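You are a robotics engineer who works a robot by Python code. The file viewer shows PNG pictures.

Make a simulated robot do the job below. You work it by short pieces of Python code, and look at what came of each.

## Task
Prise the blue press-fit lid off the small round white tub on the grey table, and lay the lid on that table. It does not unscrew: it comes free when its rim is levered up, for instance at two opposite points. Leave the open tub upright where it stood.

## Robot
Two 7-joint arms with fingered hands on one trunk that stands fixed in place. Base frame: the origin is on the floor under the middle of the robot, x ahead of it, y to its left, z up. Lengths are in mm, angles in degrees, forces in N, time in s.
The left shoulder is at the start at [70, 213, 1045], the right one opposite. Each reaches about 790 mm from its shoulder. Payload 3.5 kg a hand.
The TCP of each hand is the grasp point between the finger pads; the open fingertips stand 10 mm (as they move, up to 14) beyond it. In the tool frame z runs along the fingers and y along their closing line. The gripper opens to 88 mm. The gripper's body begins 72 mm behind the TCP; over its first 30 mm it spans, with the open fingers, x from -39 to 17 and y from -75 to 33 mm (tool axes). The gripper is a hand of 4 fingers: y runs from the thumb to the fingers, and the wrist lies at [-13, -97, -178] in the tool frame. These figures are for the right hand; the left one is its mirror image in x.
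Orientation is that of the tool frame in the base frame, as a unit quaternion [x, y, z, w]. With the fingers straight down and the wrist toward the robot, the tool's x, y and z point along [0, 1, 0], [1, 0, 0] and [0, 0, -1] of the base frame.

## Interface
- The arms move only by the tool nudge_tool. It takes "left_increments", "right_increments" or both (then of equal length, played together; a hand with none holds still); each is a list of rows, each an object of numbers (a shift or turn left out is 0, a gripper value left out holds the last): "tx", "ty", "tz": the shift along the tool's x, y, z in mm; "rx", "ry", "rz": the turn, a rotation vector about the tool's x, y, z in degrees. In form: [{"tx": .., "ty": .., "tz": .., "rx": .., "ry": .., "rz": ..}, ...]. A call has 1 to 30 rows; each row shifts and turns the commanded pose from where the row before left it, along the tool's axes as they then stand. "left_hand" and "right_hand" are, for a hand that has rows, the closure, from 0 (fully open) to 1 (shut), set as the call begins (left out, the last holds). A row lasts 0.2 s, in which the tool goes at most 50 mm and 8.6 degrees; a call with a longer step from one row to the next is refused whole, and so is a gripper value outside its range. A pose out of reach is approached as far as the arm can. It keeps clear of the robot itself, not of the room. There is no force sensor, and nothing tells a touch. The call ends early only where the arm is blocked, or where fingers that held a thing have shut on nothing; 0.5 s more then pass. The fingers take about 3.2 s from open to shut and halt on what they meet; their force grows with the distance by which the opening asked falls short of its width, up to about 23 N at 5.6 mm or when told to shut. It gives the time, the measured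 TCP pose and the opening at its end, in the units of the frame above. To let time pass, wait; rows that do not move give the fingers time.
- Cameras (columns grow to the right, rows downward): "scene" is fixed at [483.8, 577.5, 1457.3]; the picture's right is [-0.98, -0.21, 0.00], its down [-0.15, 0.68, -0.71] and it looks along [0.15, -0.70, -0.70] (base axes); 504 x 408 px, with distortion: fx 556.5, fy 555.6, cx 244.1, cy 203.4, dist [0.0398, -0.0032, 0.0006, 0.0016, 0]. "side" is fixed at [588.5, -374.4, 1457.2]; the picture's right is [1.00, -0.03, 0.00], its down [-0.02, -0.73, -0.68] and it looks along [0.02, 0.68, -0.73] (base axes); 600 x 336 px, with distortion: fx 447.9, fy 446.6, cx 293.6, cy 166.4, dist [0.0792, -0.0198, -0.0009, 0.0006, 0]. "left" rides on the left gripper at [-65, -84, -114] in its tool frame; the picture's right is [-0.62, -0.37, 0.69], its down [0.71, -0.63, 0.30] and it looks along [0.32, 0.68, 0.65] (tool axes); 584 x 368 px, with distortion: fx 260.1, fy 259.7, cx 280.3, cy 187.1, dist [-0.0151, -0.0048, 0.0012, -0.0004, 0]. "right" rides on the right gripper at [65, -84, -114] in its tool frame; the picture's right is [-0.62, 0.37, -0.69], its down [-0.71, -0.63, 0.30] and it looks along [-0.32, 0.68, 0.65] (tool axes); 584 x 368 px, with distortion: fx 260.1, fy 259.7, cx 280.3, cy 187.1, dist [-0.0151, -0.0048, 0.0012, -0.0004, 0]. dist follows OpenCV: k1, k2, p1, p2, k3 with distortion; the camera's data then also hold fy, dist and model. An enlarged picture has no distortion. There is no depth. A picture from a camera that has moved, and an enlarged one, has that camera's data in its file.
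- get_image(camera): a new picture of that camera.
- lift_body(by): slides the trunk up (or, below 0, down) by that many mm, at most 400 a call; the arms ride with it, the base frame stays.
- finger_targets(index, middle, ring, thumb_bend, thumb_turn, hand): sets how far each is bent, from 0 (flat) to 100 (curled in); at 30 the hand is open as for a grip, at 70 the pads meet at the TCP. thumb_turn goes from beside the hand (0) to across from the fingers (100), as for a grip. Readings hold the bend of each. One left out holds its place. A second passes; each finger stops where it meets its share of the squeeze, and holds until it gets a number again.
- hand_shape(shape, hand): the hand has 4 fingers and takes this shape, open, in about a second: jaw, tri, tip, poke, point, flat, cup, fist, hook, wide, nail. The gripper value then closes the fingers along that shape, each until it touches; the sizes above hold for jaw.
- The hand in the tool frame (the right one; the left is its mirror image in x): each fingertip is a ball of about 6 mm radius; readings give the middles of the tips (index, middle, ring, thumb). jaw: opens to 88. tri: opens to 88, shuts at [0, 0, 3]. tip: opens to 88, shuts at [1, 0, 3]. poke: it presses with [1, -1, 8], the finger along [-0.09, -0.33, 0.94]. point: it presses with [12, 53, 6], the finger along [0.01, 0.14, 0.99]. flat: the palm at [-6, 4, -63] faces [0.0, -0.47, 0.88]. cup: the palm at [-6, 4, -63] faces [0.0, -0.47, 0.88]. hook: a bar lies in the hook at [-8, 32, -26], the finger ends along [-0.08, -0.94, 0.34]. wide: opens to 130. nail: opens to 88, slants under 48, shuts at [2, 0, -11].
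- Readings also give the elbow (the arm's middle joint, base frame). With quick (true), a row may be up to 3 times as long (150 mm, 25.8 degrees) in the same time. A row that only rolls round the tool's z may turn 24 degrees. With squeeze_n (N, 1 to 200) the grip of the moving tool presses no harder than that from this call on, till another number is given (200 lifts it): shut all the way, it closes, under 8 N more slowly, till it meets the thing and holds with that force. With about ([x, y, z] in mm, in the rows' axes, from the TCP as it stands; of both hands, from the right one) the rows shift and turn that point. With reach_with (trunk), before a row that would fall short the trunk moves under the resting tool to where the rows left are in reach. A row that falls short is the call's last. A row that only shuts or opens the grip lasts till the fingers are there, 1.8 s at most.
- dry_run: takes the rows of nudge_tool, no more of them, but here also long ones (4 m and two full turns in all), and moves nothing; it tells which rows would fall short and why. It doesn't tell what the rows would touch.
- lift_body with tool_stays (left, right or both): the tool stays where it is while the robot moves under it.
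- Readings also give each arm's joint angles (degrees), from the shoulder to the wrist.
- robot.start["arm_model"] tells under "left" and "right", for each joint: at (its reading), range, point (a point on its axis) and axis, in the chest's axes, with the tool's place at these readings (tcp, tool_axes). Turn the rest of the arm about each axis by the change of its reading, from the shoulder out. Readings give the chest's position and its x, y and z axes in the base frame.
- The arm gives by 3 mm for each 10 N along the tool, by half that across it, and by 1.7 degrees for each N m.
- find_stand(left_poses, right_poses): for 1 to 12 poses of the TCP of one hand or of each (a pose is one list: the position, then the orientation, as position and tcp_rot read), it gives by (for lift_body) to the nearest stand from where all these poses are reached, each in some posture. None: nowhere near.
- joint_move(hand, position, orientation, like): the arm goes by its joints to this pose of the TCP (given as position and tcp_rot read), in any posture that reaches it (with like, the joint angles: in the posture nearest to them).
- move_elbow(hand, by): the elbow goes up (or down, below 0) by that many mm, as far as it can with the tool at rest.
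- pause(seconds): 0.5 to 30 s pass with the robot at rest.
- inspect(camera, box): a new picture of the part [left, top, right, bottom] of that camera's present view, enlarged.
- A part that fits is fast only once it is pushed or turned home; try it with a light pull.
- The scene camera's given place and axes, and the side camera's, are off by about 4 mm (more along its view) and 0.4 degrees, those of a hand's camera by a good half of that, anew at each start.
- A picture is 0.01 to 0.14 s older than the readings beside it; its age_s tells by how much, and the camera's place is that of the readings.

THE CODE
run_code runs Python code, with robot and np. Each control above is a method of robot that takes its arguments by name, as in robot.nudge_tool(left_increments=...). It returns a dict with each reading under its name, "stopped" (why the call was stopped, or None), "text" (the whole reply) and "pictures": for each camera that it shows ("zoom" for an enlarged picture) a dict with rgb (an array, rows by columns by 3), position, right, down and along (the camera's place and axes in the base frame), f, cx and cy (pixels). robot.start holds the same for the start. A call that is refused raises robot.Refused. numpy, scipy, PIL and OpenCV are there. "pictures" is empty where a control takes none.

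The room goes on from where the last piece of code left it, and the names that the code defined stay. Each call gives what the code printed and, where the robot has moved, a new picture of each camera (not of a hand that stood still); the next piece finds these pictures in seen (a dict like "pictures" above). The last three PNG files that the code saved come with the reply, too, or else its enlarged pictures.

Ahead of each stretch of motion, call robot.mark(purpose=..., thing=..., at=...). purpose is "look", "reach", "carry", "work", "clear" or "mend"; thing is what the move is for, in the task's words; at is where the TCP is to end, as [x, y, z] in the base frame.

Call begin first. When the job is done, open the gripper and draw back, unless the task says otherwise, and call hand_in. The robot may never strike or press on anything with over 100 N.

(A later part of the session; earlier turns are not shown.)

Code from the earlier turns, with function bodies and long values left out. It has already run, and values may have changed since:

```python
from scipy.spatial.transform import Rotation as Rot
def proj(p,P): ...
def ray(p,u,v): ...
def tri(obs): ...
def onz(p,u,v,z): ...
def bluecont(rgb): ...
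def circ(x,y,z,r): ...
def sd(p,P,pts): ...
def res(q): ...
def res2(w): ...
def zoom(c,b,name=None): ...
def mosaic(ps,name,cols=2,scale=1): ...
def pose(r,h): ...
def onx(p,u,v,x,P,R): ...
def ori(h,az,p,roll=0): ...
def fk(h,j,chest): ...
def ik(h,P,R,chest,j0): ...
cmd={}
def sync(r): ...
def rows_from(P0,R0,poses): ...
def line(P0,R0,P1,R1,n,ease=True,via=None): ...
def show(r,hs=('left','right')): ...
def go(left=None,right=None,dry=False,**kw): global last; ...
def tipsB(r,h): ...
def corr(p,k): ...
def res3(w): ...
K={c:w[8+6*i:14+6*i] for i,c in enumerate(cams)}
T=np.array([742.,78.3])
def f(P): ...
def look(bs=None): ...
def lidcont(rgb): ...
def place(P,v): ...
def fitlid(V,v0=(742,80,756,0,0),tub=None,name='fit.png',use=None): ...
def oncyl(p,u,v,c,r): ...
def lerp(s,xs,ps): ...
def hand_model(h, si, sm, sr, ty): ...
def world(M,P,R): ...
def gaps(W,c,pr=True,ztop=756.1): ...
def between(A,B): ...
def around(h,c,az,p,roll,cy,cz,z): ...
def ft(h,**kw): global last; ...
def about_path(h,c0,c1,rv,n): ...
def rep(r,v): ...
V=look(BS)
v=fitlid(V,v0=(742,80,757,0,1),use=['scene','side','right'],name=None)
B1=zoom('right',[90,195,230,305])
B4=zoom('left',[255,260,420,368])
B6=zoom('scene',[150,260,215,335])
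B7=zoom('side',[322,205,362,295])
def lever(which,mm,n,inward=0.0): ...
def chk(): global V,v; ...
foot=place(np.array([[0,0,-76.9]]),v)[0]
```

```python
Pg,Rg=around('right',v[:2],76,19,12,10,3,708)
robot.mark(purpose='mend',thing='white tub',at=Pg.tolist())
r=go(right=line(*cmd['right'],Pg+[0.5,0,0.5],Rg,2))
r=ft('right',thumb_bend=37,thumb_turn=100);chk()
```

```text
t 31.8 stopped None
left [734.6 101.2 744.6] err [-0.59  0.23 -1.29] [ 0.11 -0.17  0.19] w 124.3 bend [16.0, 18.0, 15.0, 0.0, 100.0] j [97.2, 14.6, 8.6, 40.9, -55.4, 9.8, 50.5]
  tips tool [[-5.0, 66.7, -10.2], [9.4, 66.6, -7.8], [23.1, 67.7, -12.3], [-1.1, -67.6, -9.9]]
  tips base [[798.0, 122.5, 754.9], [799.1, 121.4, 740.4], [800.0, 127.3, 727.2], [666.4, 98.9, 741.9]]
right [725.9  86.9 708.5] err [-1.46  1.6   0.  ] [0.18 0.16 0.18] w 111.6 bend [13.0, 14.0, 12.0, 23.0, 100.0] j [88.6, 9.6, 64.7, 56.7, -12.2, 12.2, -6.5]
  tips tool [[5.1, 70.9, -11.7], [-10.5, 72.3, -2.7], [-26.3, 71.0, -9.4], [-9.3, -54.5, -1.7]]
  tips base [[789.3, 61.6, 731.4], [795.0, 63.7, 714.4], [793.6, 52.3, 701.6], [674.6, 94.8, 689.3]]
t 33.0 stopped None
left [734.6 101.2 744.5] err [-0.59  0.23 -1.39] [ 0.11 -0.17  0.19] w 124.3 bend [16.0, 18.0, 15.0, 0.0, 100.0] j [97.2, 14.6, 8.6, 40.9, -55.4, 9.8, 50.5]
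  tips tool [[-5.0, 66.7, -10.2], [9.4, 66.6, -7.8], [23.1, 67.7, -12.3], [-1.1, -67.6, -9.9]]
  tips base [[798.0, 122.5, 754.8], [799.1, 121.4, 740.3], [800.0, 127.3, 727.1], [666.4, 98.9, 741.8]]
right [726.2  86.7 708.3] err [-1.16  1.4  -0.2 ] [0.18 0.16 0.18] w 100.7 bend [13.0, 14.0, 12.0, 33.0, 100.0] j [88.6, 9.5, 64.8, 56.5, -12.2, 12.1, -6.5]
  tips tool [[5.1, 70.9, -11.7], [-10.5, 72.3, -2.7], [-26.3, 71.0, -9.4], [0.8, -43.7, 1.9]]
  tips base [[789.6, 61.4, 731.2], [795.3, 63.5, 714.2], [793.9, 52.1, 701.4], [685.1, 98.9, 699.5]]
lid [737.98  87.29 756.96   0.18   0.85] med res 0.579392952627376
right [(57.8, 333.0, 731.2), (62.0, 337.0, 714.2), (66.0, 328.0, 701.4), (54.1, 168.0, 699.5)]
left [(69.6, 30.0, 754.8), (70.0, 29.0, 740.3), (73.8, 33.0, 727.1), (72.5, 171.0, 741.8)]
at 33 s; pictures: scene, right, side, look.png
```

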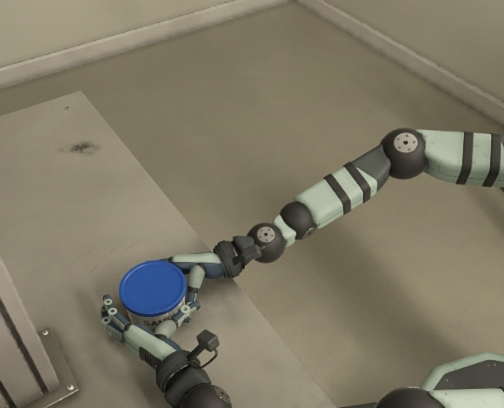

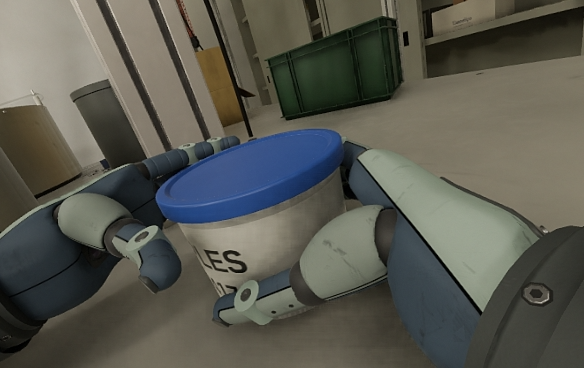

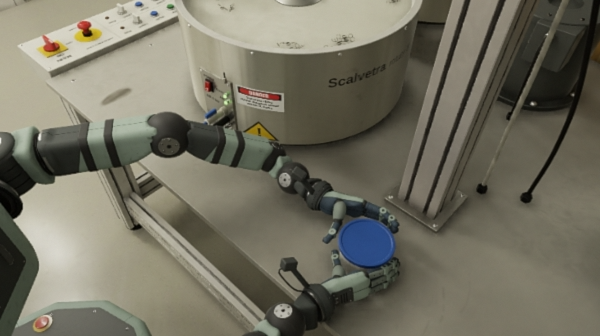

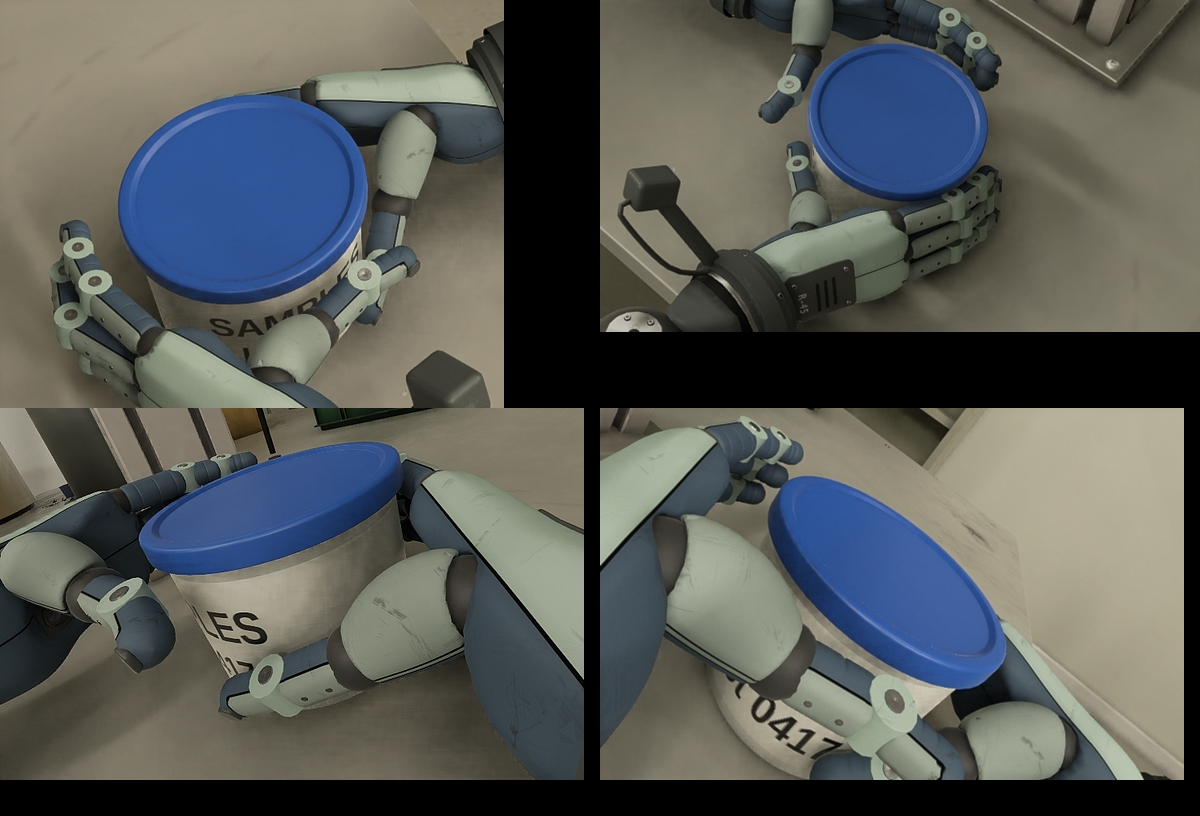

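```python
r=ft('right',middle=36,ring=36);chk()
```

```text
t 34.3 stopped None
left [734.5 101.2 744.5] err [-0.69  0.23 -1.39] [ 0.11 -0.17  0.19] w 124.3 bend [16.0, 18.0, 15.0, 0.0, 100.0] j [97.2, 14.6, 8.6, 40.9, -55.5, 9.8, 50.5]
  tips tool [[-5.0, 66.7, -10.2], [9.4, 66.6, -7.8], [23.1, 67.7, -12.3], [-1.1, -67.6, -9.9]]
  tips base [[797.9, 122.5, 754.8], [799.0, 121.4, 740.3], [799.9, 127.3, 727.1], [666.3, 98.9, 741.8]]
right [726.2  85.5 709.5] err [-1.16  0.2   1.  ] [ 0.21 -0.03  0.15] w 109.1 bend [13.0, 32.0, 35.0, 16.0, 95.0] j [88.6, 9.5, 64.7, 56.5, -12.3, 12.1, -6.6]
  tips tool [[5.1, 70.9, -11.7], [-9.8, 47.1, 4.8], [-23.1, 45.4, 0.0], [3.9, -52.3, -0.1]]
  tips base [[789.5, 60.1, 732.6], [773.4, 75.2, 708.7], [771.9, 66.5, 697.5], [676.1, 99.1, 702.3]]
lid [727.65  90.14 758.28   0.7    2.32] med res 0.6506838039832072
right [(68.8, 334.0, 732.6), (48.1, 342.0, 708.7), (50.2, 332.0, 697.5), (52.4, 170.0, 702.3)]
left [(77.3, 25.0, 754.8), (77.9, 24.0, 740.3), (81.3, 27.0, 727.1), (62.0, 172.0, 741.8)]
at 34 s; pictures: scene, right, side, look.png
```

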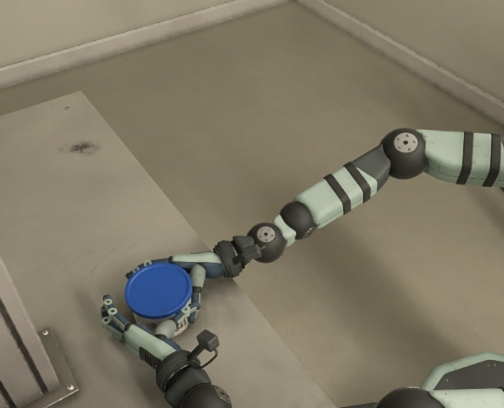

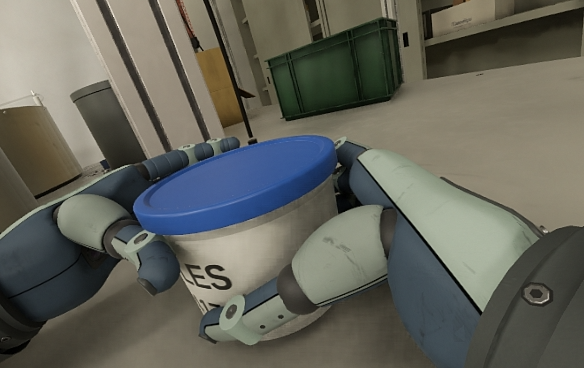

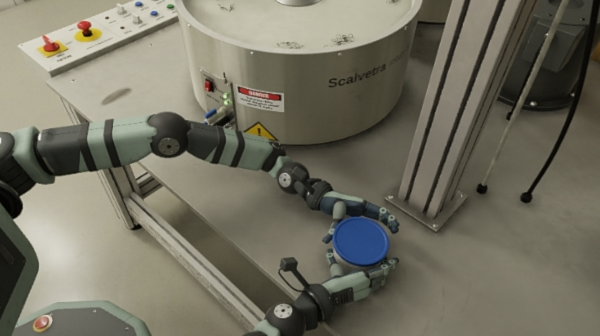

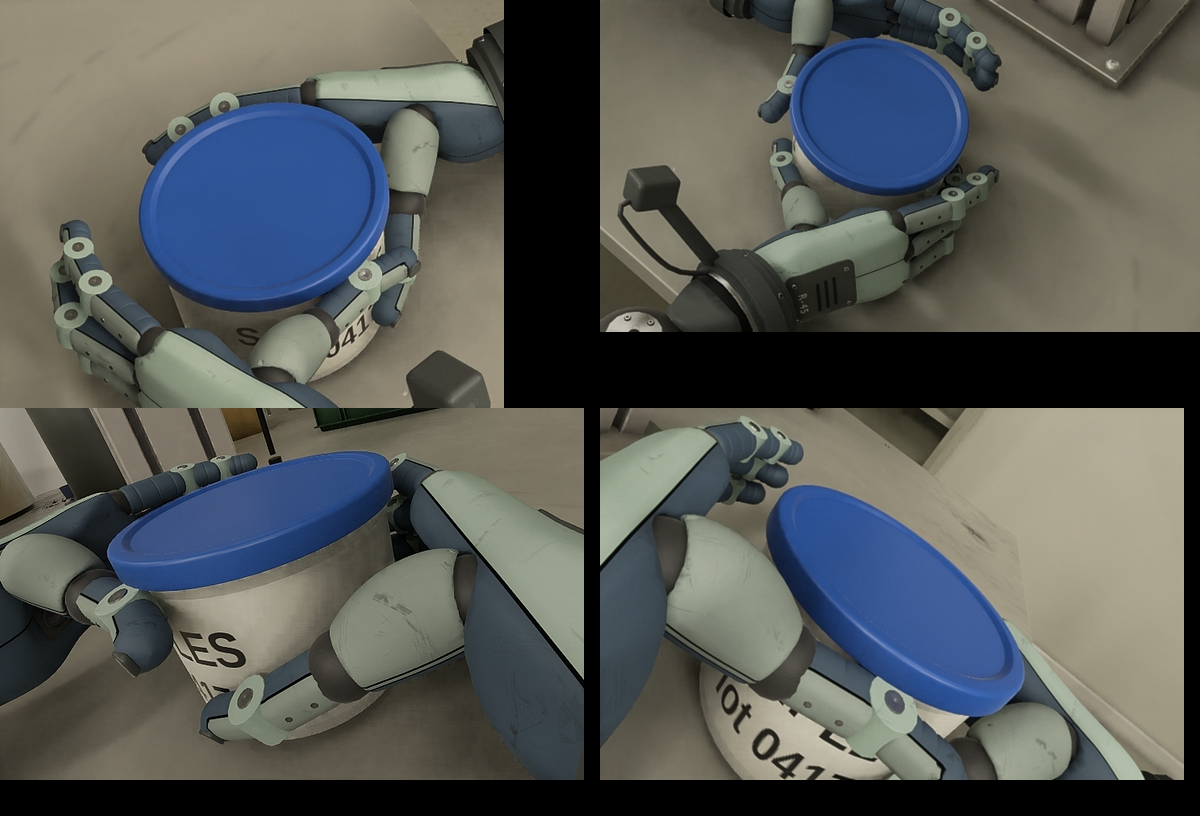

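```python
r=ft('right',thumb_bend=45);chk()
Va=V
P0,R0=cmd['right'];Q=Rot.from_rotvec(np.radians(2)*np.array([-np.sin(np.radians(76)),np.cos(np.radians(76)),0])).as_matrix()
ft0=place(np.array([[0,0,-76.9]]),v-[0,0,0,0,.7])[0];print(ft0)
```

```text
t 35.2 stopped None
left [734.6 101.3 744.5] err [-0.59  0.33 -1.39] [ 0.11 -0.17  0.19] w 122.8 bend [16.0, 18.0, 15.0, 0.0, 100.0] j [97.2, 14.6, 8.6, 40.8, -55.5, 9.8, 50.5]
  tips tool [[-5.0, 66.7, -10.2], [9.4, 66.6, -7.8], [23.1, 67.7, -12.3], [0.2, -68.9, -10.0]]
  tips base [[798.0, 122.6, 754.8], [799.1, 121.5, 740.3], [800.0, 127.4, 727.1], [665.1, 99.0, 740.5]]
right [725.9  85.6 709.1] err [-1.46  0.3   0.6 ] [0.18 0.16 0.18] w 109.1 bend [13.0, 31.0, 36.0, 18.0, 96.0] j [88.6, 9.5, 64.7, 56.5, -12.2, 12.1, -6.5]
  tips tool [[5.1, 70.9, -11.7], [-9.2, 49.7, 4.2], [-22.7, 43.7, -0.8], [2.3, -53.1, 0.1]]
  tips base [[789.3, 60.3, 732.0], [775.4, 74.4, 709.4], [769.7, 66.5, 697.3], [675.2, 99.0, 700.3]]
lid [727.7   89.73 757.96   0.74   1.8 ] med res 0.6960642171506641
right [(68.3, 334.0, 732.0), (50.1, 342.0, 709.4), (48.0, 331.0, 697.3), (53.3, 170.0, 700.3)]
left [(77.6, 25.0, 754.8), (78.1, 24.0, 740.3), (81.6, 28.0, 727.1), (63.2, 172.0, 740.5)]
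[726.22  90.73 681.08]
at 35 s; pictures: scene, side, look.png
```

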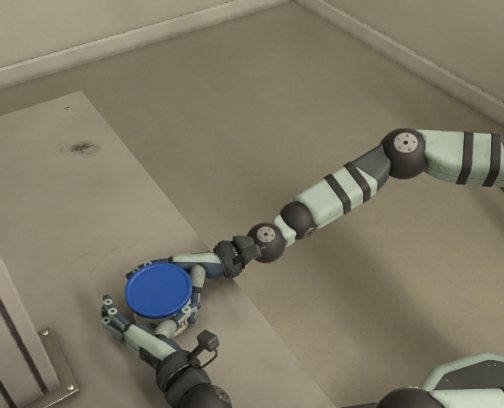

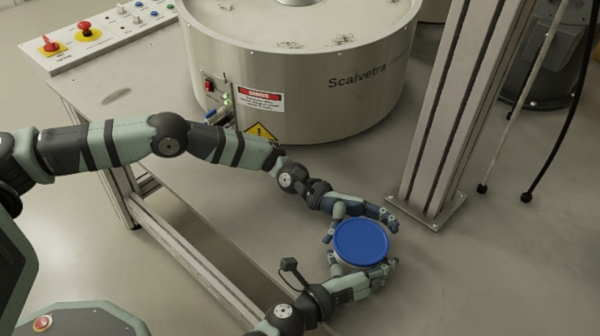

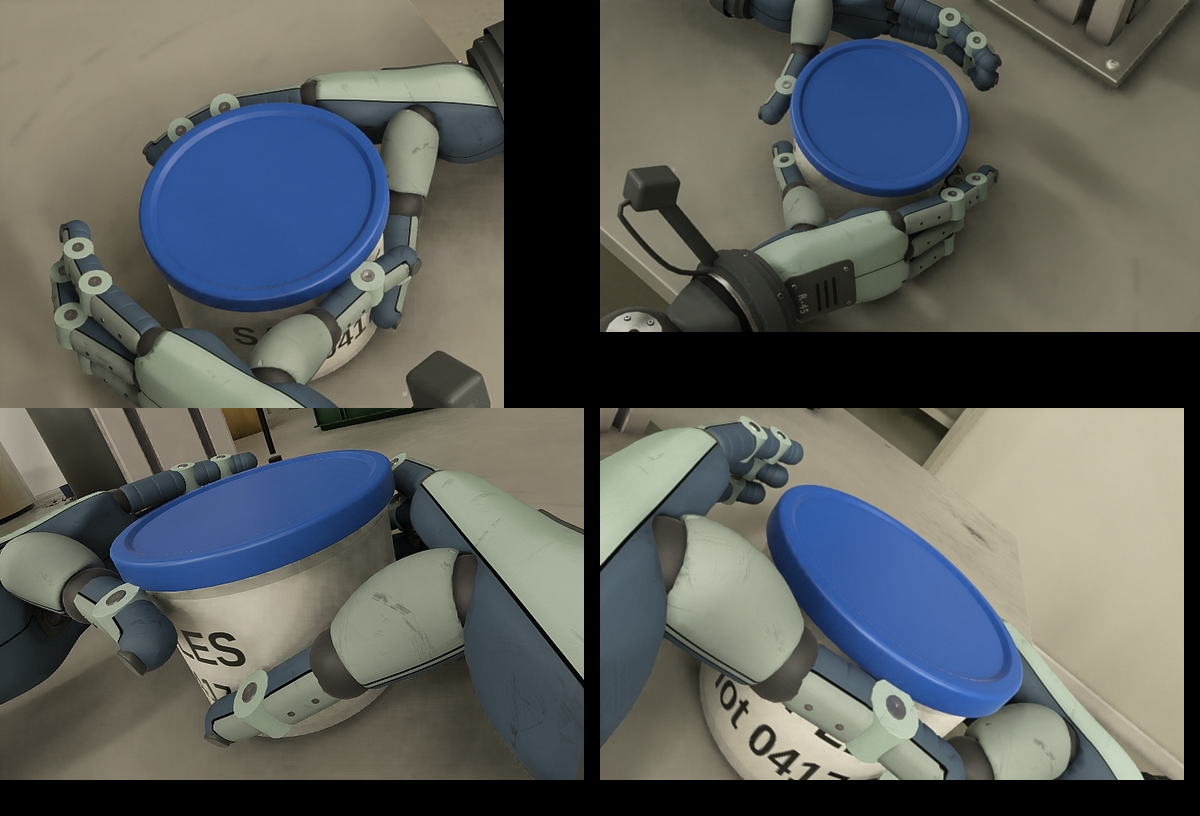

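```python
T4=np.array([738.,81.])
dP=np.r_[T4-ft0[:2],-4.0]
pr=line(P0,R0,P0+dP,Q@R0,4)
PL,RL=around('left',T4,-83,6,0,3,18,749.5)
pl=line(*cmd['left'],PL+[0.5,0,0.5],RL,4)
dr=go(pl,pr,dry=True);print(dr['text'])
if dr['text'].startswith('every row'):
    robot.mark(purpose='mend',thing='white tub',at=pr[-1][0].tolist())
    r=go(pl,pr);chk()
    mosaic([Va['right'],V['right']],'cmp.png',scale=1.5)
```

```text
every row is in reach
left fingertips at the last pose, as now bent (base frame): [[798.0, 117.0, 755.0], [798.0, 117.0, 741.0], [799.0, 122.0, 727.0], [664.0, 101.0, 750.0]]
right fingertips at the last pose, as now bent (base frame): [[802.0, 51.0, 728.0], [788.0, 65.0, 705.0], [783.0, 56.0, 693.0], [688.0, 89.0, 695.0]]
t 36.4 stopped None
left [733.   99.6 748.9] err [-0.33  1.1  -1.1 ] [0.07 0.2  0.24] w 122.8 bend [16.0, 18.0, 15.0, 0.0, 100.0] j [96.8, 14.7, 8.8, 36.4, -55.9, 2.7, 55.7]
  tips tool [[-5.0, 66.7, -10.2], [9.4, 66.6, -7.8], [23.1, 67.7, -12.3], [0.2, -68.9, -10.0]]
  tips base [[798.0, 117.5, 754.7], [797.9, 116.7, 740.2], [798.2, 122.7, 727.0], [663.4, 100.8, 750.0]]
right [739.   75.7 704.6] err [-0.14  0.13  0.1 ] [ 0.05 -0.33  0.18] w 109.0 bend [13.0, 31.0, 37.0, 35.0, 95.0] j [88.5, 8.4, 64.0, 51.7, -11.0, 8.3, -6.3]
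  tips tool [[5.1, 70.9, -11.7], [-8.7, 47.6, 3.9], [-22.6, 42.0, -1.3], [3.2, -52.9, 0.4]]
  tips base [[802.4, 51.2, 728.4], [786.3, 65.0, 705.4], [781.0, 56.1, 693.4], [688.5, 89.3, 696.1]]
lid [738.4   82.49 756.8    0.12   0.65] med res 0.8088789840919751
right [(71.3, 334.0, 728.4), (51.0, 340.0, 705.4), (50.1, 328.0, 693.4), (50.4, 172.0, 696.1)]
left [(69.1, 30.0, 754.7), (68.7, 30.0, 740.2), (72.1, 34.0, 727.0), (77.2, 166.0, 750.0)]
at 36 s; pictures: scene, right, left, side, look.png, cmp.png
```

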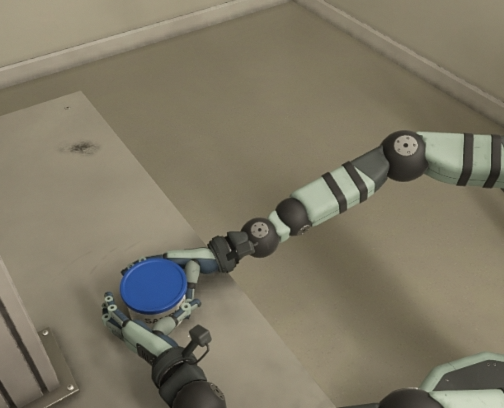

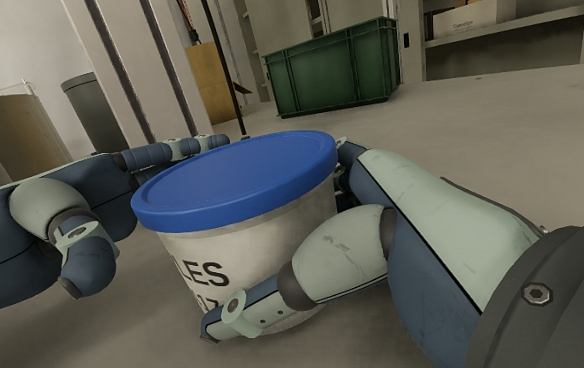

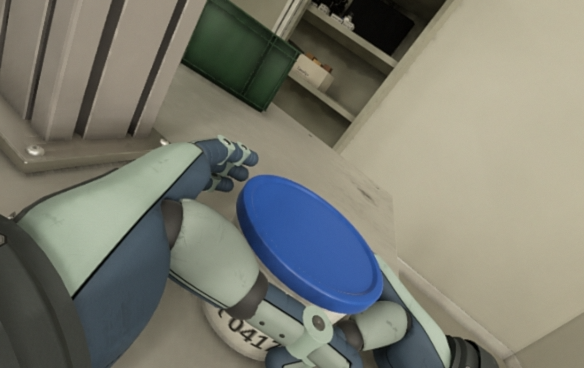

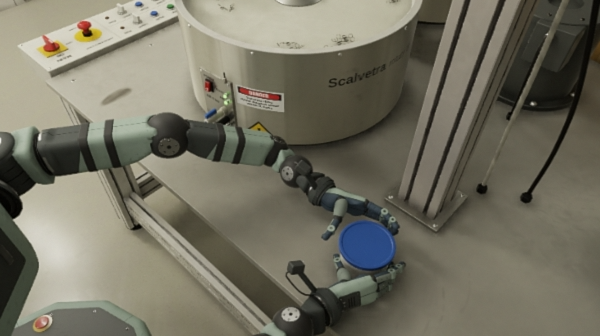

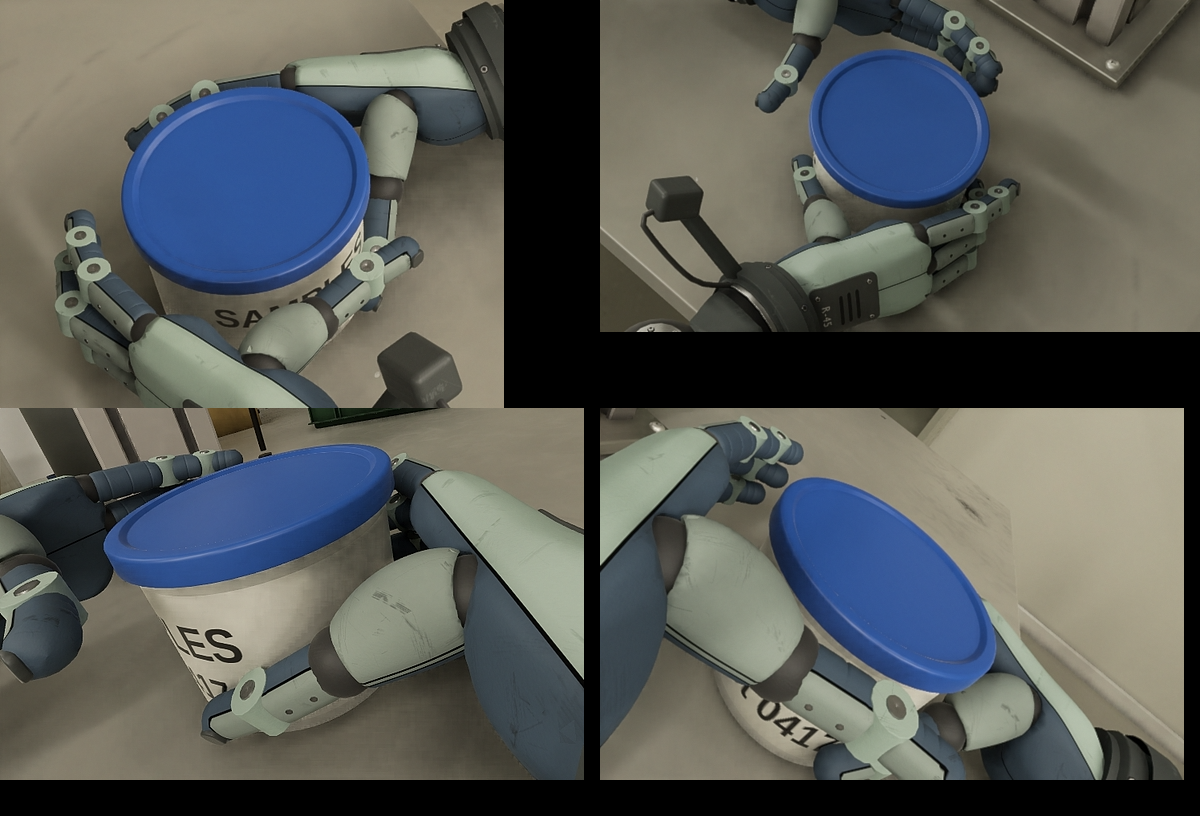

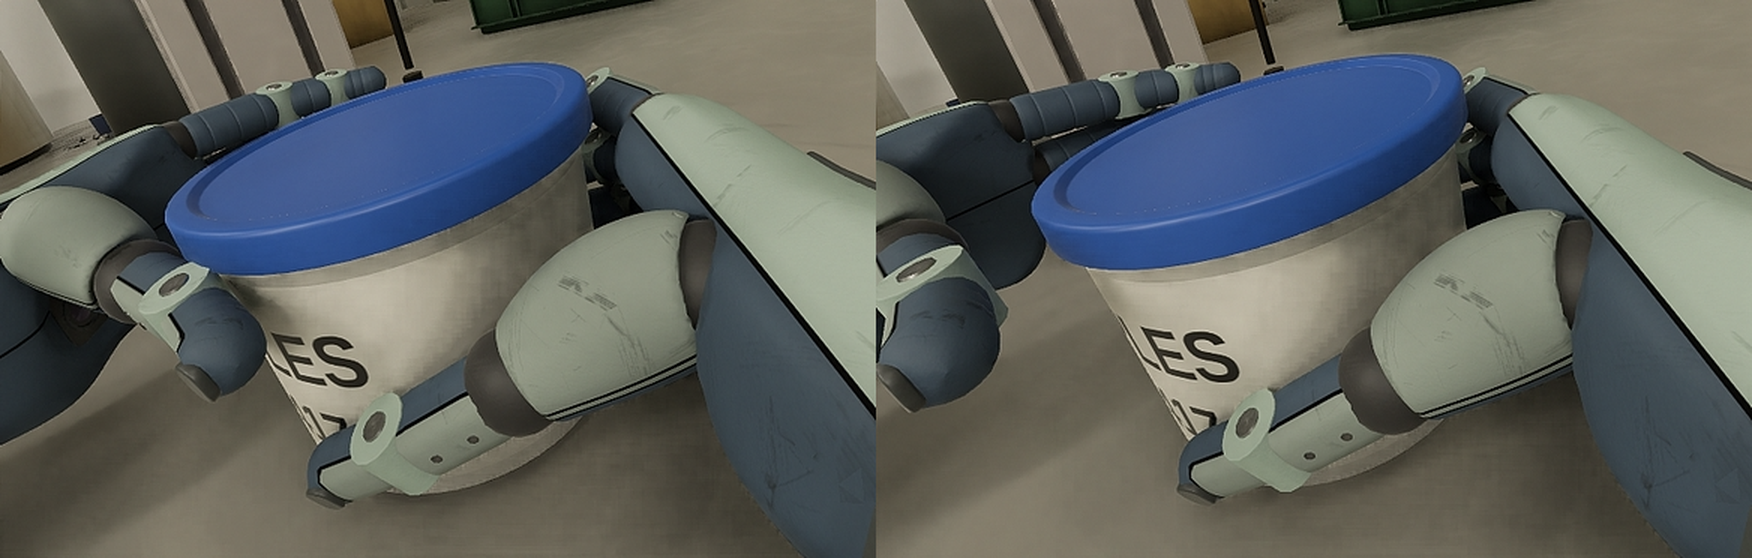

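```python
T5=v[:2].copy()
for cy,cz,ty in((12,10,-42),(13,11,-41),(11,9,-43),(12,12,-42)):
    P,R=around('left',T5,-84,4.5,2.5,cy,cz,741.3);print(cy,cz,ty,P);W=world(hand_model('left',.82,.82,.85,ty),P,R);gaps(W,T5)
print(between(W,world(hand_model('right',1,0,0,-53),*pose(last,'right'))))
```

```text
12 10 -42 [725.42  91.18 741.3 ]
index   tub   3.6 az   26 z  750 | lid  -0.3 az   27 elev    0 | table  63.9
middle  tub   4.3 az   24 z  736 | lid   6.9 az   24 elev   61 | table  49.9
ring    tub   7.4 az   28 z  722 | lid  20.4 az   28 elev   71 | table  32.7
thumb   tub  -0.0 az  178 z  739 | lid   1.6 az  172 elev   64 | table  52.9
thenar  tub  14.4 az  139 z  743 | lid  11.2 az  139 elev   11 | table  51.1
palm    tub  17.9 az  100 z  720 | lid  18.4 az  100 elev   30 | table  27.8
flange  tub  74.9 az  124 z  736 | lid  71.5 az  124 elev    6 | table  19.8
cam     tub 108.4 az  129 z  780 | lid 102.8 az  129 elev  -14 | table  78.7
13 11 -41 [724.32  92.07 741.3 ]
index   tub   3.1 az   26 z  750 | lid  -0.8 az   28 elev    0 | table  63.9
middle  tub   3.7 az   26 z  736 | lid   6.6 az   26 elev   63 | table  49.9
ring    tub   6.9 az   29 z  722 | lid  20.2 az   29 elev   72 | table  32.7
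thumb   tub   0.1 az  177 z  739 | lid   1.7 az  172 elev   64 | table  52.9
thenar  tub  15.8 az  139 z  743 | lid  12.5 az  139 elev   11 | table  51.1
palm    tub  19.0 az  100 z  720 | lid  19.3 az  101 elev   29 | table  27.8
flange  tub  76.2 az  124 z  736 | lid  72.9 az  124 elev    6 | table  19.8
cam     tub 109.8 az  129 z  780 | lid 104.1 az  129 elev  -14 | table  78.7
11 9 -43 [726.52  90.29 741.3 ]
index   tub   4.2 az   26 z  750 | lid   0.3 az   27 elev    0 | table  63.9
middle  tub   4.9 az   23 z  736 | lid   7.2 az   23 elev   58 | table  49.9
ring    tub   8.0 az   27 z  722 | lid  20.6 az   27 elev   69 | table  32.7
thumb   tub  -0.1 az  179 z  739 | lid   1.4 az  169 elev   61 | table  52.9
thenar  tub  12.9 az  139 z  743 | lid   9.8 az  139 elev   12 | table  51.1
palm    tub  16.9 az   99 z  720 | lid  17.4 az   99 elev   31 | table  27.8
flange  tub  73.5 az  124 z  736 | lid  70.2 az  124 elev    6 | table  19.8
cam     tub 107.1 az  128 z  780 | lid 101.5 az  129 elev  -14 | table  78.7
12 12 -42 [725.21  93.17 741.3 ]
index   tub   4.3 az   27 z  750 | lid   0.5 az   27 elev    0 | table  63.9
middle  tub   5.0 az   26 z  736 | lid   7.2 az   26 elev   58 | table  49.9
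ring    tub   8.2 az   30 z  722 | lid  20.7 az   30 elev   69 | table  32.7
thumb   tub   0.3 az  176 z  739 | lid   1.8 az  171 elev   63 | table  52.9
thenar  tub  15.8 az  138 z  743 | lid  12.6 az  138 elev   11 | table  51.1
palm    tub  19.9 az  100 z  720 | lid  20.1 az  100 elev   28 | table  27.8
flange  tub  76.6 az  123 z  736 | lid  73.3 az  123 elev    6 | table  19.8
cam     tub 110.1 az  128 z  780 | lid 104.4 az  130 elev  -16 | table  78.7
(28.6, 'thumb', 'thumb')
at 36 s; pictures: none, as the robot has not moved
```

```python
PL,RL=around('left',T5,-84,4.5,2.5,12,10,741.3)
robot.mark(purpose='reach',thing='rim of the blue lid',at=PL.tolist())
r=go(left=line(*cmd['left'],PL+[0.4,0,0.7],RL,3))
r=ft('left',thumb_bend=40,thumb_turn=100);chk()
```

```text
t 37.4 stopped None
left [724.6  91.4 742.5] err [-1.22  0.22  0.5 ] [-0.1   0.01  0.16] w 122.8 bend [16.0, 18.0, 15.0, 0.0, 100.0] j [94.9, 14.4, 9.4, 36.9, -58.3, 5.8, 52.4]
  tips tool [[-4.7, 68.2, -10.2], [9.4, 66.6, -7.8], [23.1, 67.7, -12.3], [0.2, -68.9, -10.0]]
  tips base [[791.1, 108.4, 750.9], [790.2, 107.0, 736.6], [791.3, 112.7, 723.4], [655.1, 93.9, 740.1]]
right [739.2  75.3 704.2] err [ 0.06 -0.27 -0.3 ] [ 0.15 -0.04  0.2 ] w 108.6 bend [13.0, 31.0, 37.0, 35.0, 95.0] j [88.5, 8.4, 64.0, 51.7, -11.0, 8.3, -6.3]
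  tips tool [[5.1, 70.9, -11.7], [-8.7, 47.6, 3.9], [-22.6, 42.0, -1.3], [3.4, -52.8, 0.1]]
  tips base [[802.7, 50.8, 727.7], [786.5, 64.6, 704.8], [781.2, 55.8, 692.7], [688.6, 88.7, 696.3]]
t 38.7 stopped None
left [724.6  91.4 742.7] err [-1.22  0.22  0.7 ] [-0.11  0.12  0.27] w 97.8 bend [16.0, 18.0, 15.0, 33.0, 100.0] j [94.9, 14.4, 9.4, 36.9, -58.3, 5.8, 52.5]
  tips tool [[-4.7, 68.2, -10.2], [9.4, 66.6, -7.8], [23.1, 67.7, -12.3], [-2.5, -43.9, 1.0]]
  tips base [[791.0, 108.6, 751.0], [790.2, 107.2, 736.7], [791.2, 112.9, 723.4], [681.0, 85.4, 743.3]]
right [739.2  75.3 704.2] err [ 0.06 -0.27 -0.3 ] [ 0.15 -0.04  0.2 ] w 108.6 bend [13.0, 31.0, 37.0, 35.0, 95.0] j [88.5, 8.4, 64.0, 51.8, -11.0, 8.4, -6.3]
  tips tool [[5.1, 70.9, -11.7], [-8.7, 47.6, 3.9], [-22.6, 42.0, -1.3], [3.4, -52.8, 0.1]]
  tips base [[802.7, 50.8, 727.7], [786.5, 64.6, 704.8], [781.2, 55.8, 692.7], [688.6, 88.7, 696.3]]
lid [738.67  82.11 756.96  -0.06   0.47] med res 0.6403163958766149
right [(71.3, 334.0, 727.7), (51.0, 340.0, 704.8), (50.0, 328.0, 692.7), (50.5, 172.0, 696.3)]
left [(58.7, 27.0, 751.0), (57.3, 26.0, 736.7), (60.9, 30.0, 723.4), (57.7, 177.0, 743.3)]
at 39 s; pictures: scene, left, side, look.png
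```

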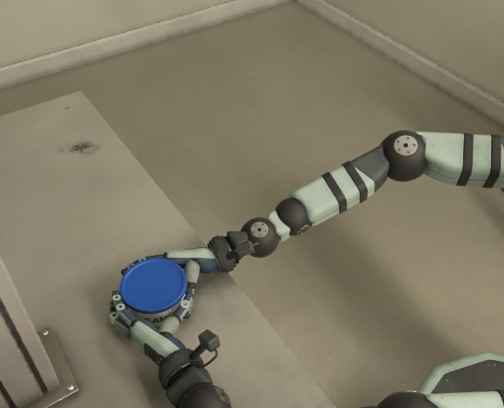

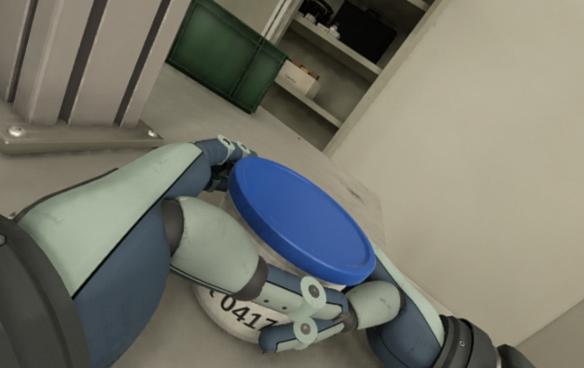

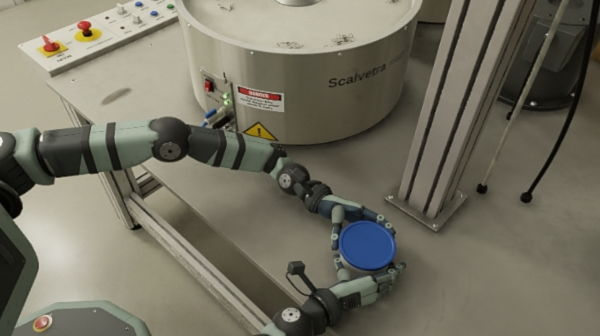

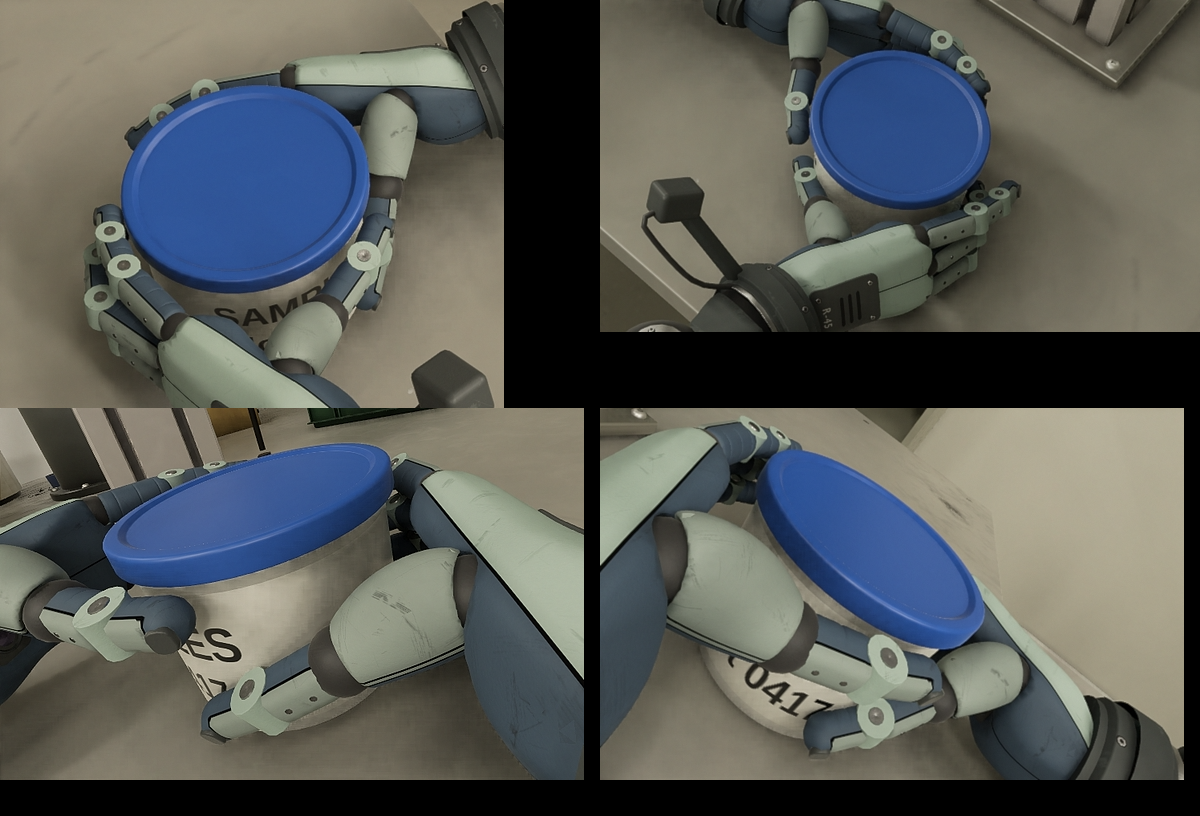

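```python
def close_look():
    global B1,B4,B6,B7
    t=tipsB(last,'left')[3];out=[]
    for c,hw in(('right',60),('left',75),('scene',30),('side',28)):
        p=robot.get_image(camera=c)['pictures'][c];u=proj(corr(p,K[c]),t)[0];Hh,Ww=p['rgb'].shape[:2]
        out.append(zoom(c,[max(0,u[0]-hw),max(0,u[1]-hw*.8),min(Ww,u[0]+hw),min(Hh,u[1]+hw*.8)]))
    B1,B4,B6,B7=out;mosaic(out,'close.png',scale=1.3)
close_look()
```

```text
at 39 s; pictures: close.png
```

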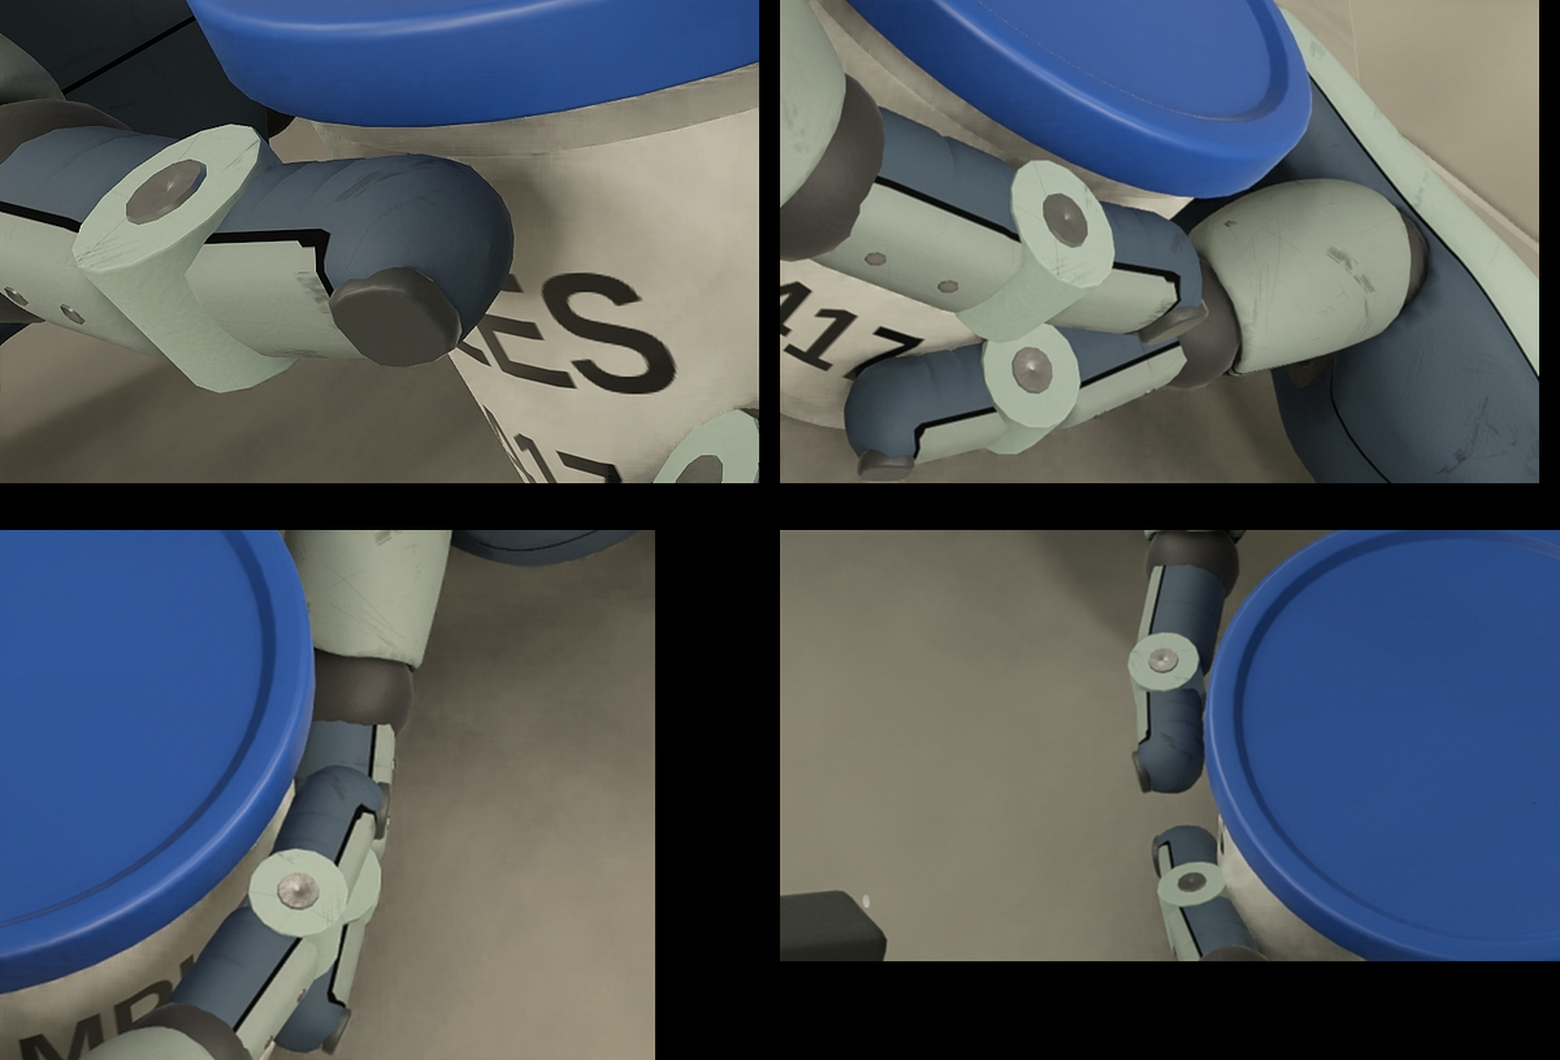

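```python
r=ft('left',thumb_bend=46);chk();close_look()
```

```text
t 39.9 stopped None
left [724.6  91.4 742.7] err [-1.22  0.22  0.7 ] [-0.11  0.12  0.27] w 97.4 bend [16.0, 18.0, 15.0, 33.0, 100.0] j [94.9, 14.4, 9.4, 36.9, -58.3, 5.8, 52.5]
  tips tool [[-4.7, 68.2, -10.2], [9.4, 66.6, -7.8], [23.1, 67.7, -12.3], [-1.3, -44.1, 2.5]]
  tips base [[791.0, 108.6, 751.0], [790.2, 107.2, 736.7], [791.2, 112.9, 723.4], [681.0, 84.0, 742.0]]
right [739.2  75.3 704.2] err [ 0.06 -0.27 -0.3 ] [ 0.15 -0.04  0.2 ] w 108.6 bend [13.0, 31.0, 37.0, 35.0, 95.0] j [88.5, 8.4, 64.0, 51.8, -11.0, 8.4, -6.3]
  tips tool [[5.1, 70.9, -11.7], [-8.7, 47.6, 3.9], [-22.6, 42.0, -1.3], [3.4, -52.8, 0.1]]
  tips base [[802.7, 50.8, 727.7], [786.5, 64.6, 704.8], [781.2, 55.8, 692.7], [688.6, 88.7, 696.3]]
lid [738.68  82.16 756.97  -0.11   0.36] med res 0.697286469028207
right [(71.3, 334.0, 727.7), (51.0, 340.0, 704.8), (50.0, 328.0, 692.7), (50.5, 173.0, 696.3)]
left [(58.6, 27.0, 751.0), (57.2, 26.0, 736.7), (60.8, 30.0, 723.4), (57.7, 178.0, 742.0)]
at 40 s; pictures: scene, side, look.png, close.png
```

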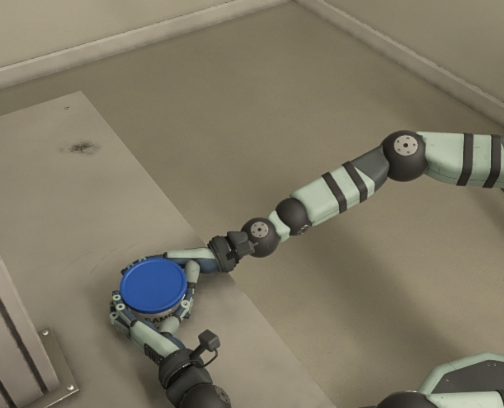

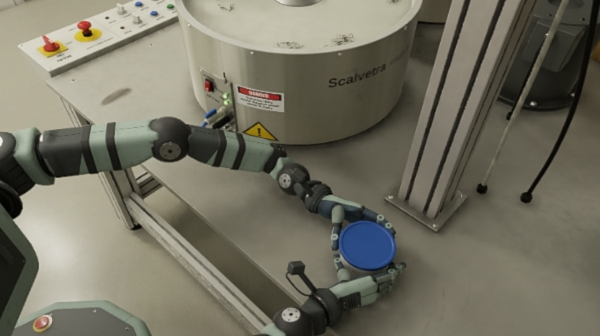

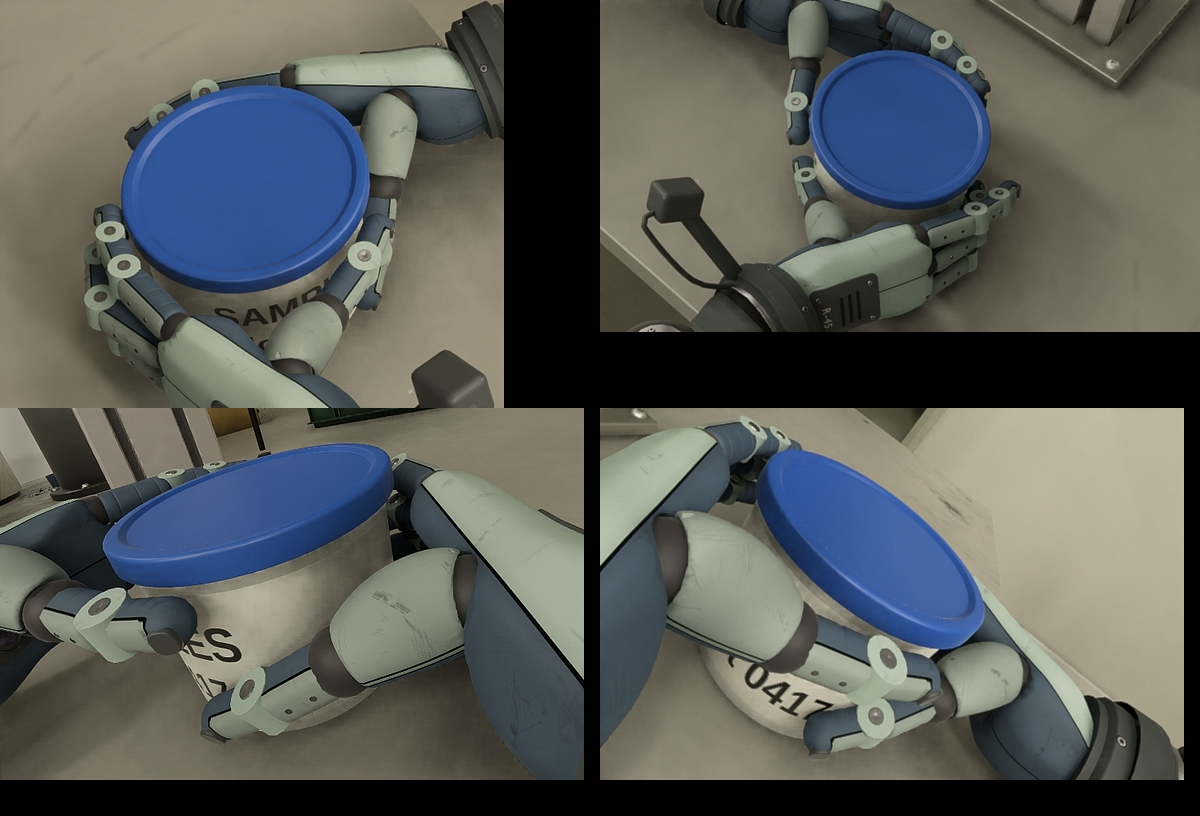

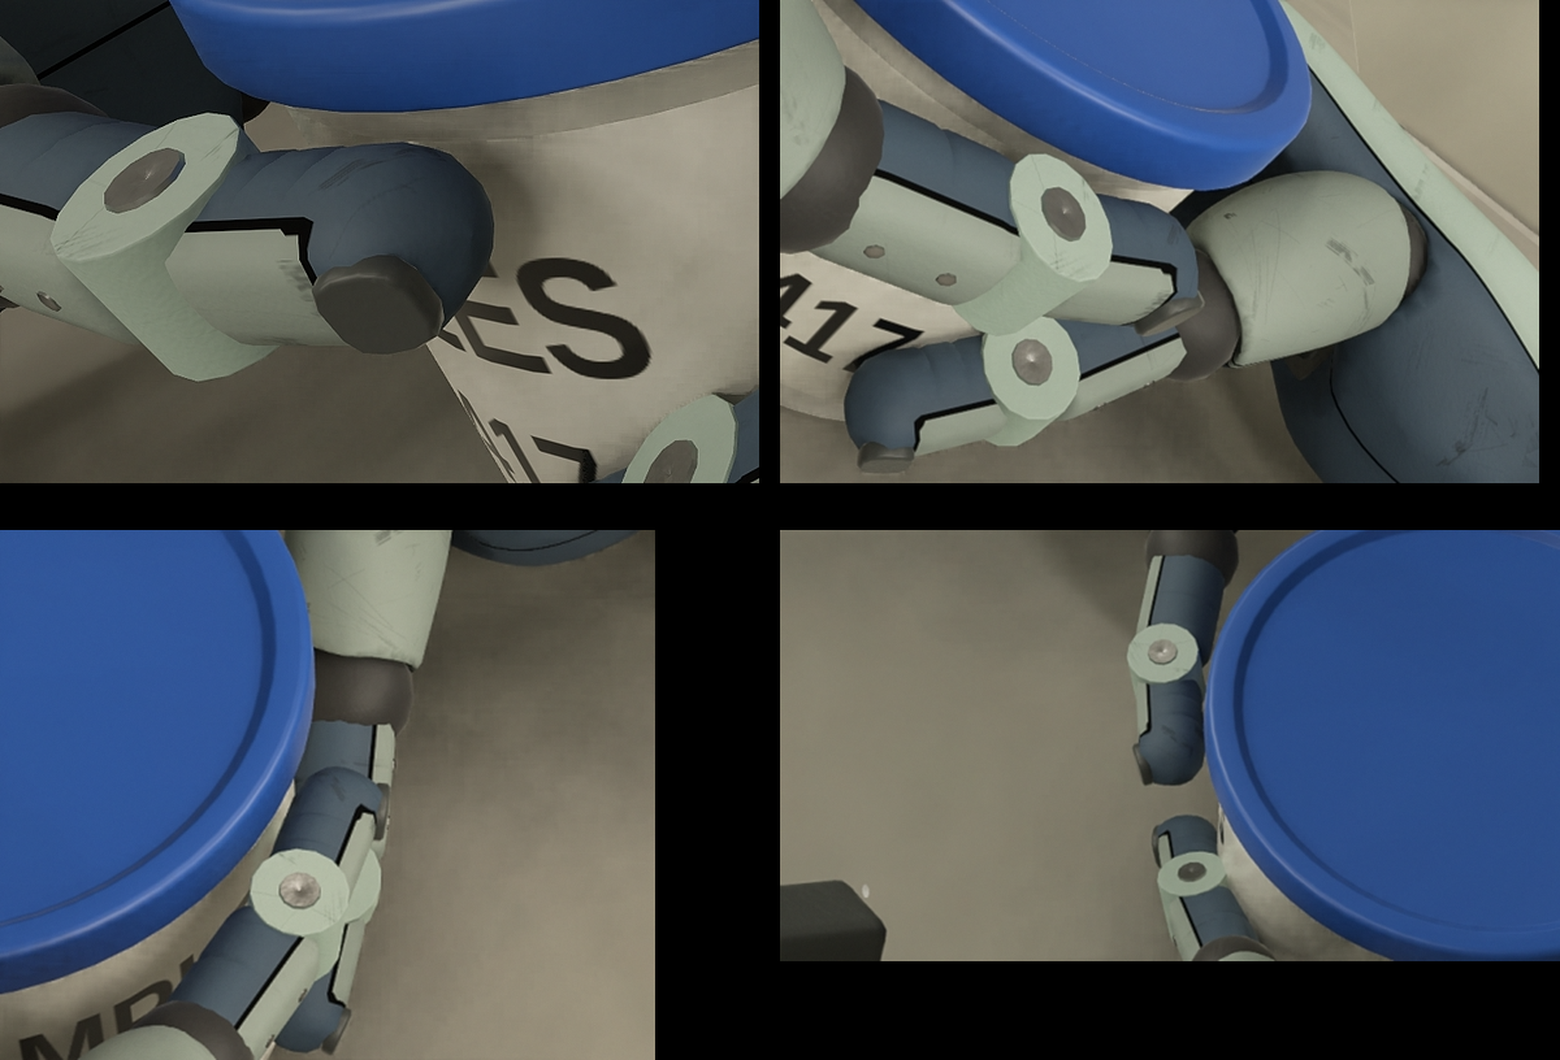

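```python
P0,R0=cmd['left']
pl=[(P0+np.array(d_,float),R0) for d_ in[(3,0,-1),(6.5,0,-1),(6.8,0,0.5),(7,0,2),(7.2,0,3.5),(7.5,0,5)]]
robot.mark(purpose='work',thing='rim of the blue lid',at=pl[-1][0].tolist())
Vb=V
r=go(left=pl);chk();close_look()
```

```text
t 42.3 stopped None
left [732.5  92.6 746.9] err [-0.82  1.42 -0.1 ] [-0.04 -0.16  0.2 ] w 99.3 bend [16.0, 18.0, 15.0, 6.0, 100.0] j [92.0, 14.0, 11.4, 29.7, -57.5, 2.6, 55.5]
  tips tool [[-4.7, 67.6, -10.2], [9.4, 66.6, -7.8], [23.1, 67.7, -12.3], [1.0, -45.5, 1.2]]
  tips base [[798.3, 109.6, 755.5], [798.1, 108.3, 741.2], [799.2, 114.0, 728.0], [687.5, 86.6, 743.7]]
right [739.5  76.  704.1] err [ 0.36  0.43 -0.4 ] [ 0.14 -0.17  0.11] w 108.3 bend [13.0, 31.0, 37.0, 35.0, 95.0] j [88.5, 8.4, 64.0, 51.7, -11.0, 8.4, -6.3]
  tips tool [[5.1, 70.9, -11.7], [-8.8, 48.9, 3.3], [-22.6, 42.0, -1.3], [3.8, -52.7, 1.3]]
  tips base [[802.9, 51.4, 727.7], [787.9, 64.3, 705.2], [781.5, 56.4, 692.7], [689.4, 90.7, 696.0]]
lid [741.05  81.09 756.74   0.56   1.45] med res 0.5922928263615796
right [(68.7, 334.0, 727.7), (49.8, 340.0, 705.2), (47.4, 329.0, 692.7), (52.6, 169.0, 696.0)]
left [(64.0, 26.0, 755.5), (63.2, 25.0, 741.2), (66.8, 29.0, 728.0), (53.8, 174.0, 743.7)]
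at 42 s; pictures: scene, left, side, look.png, close.png
```

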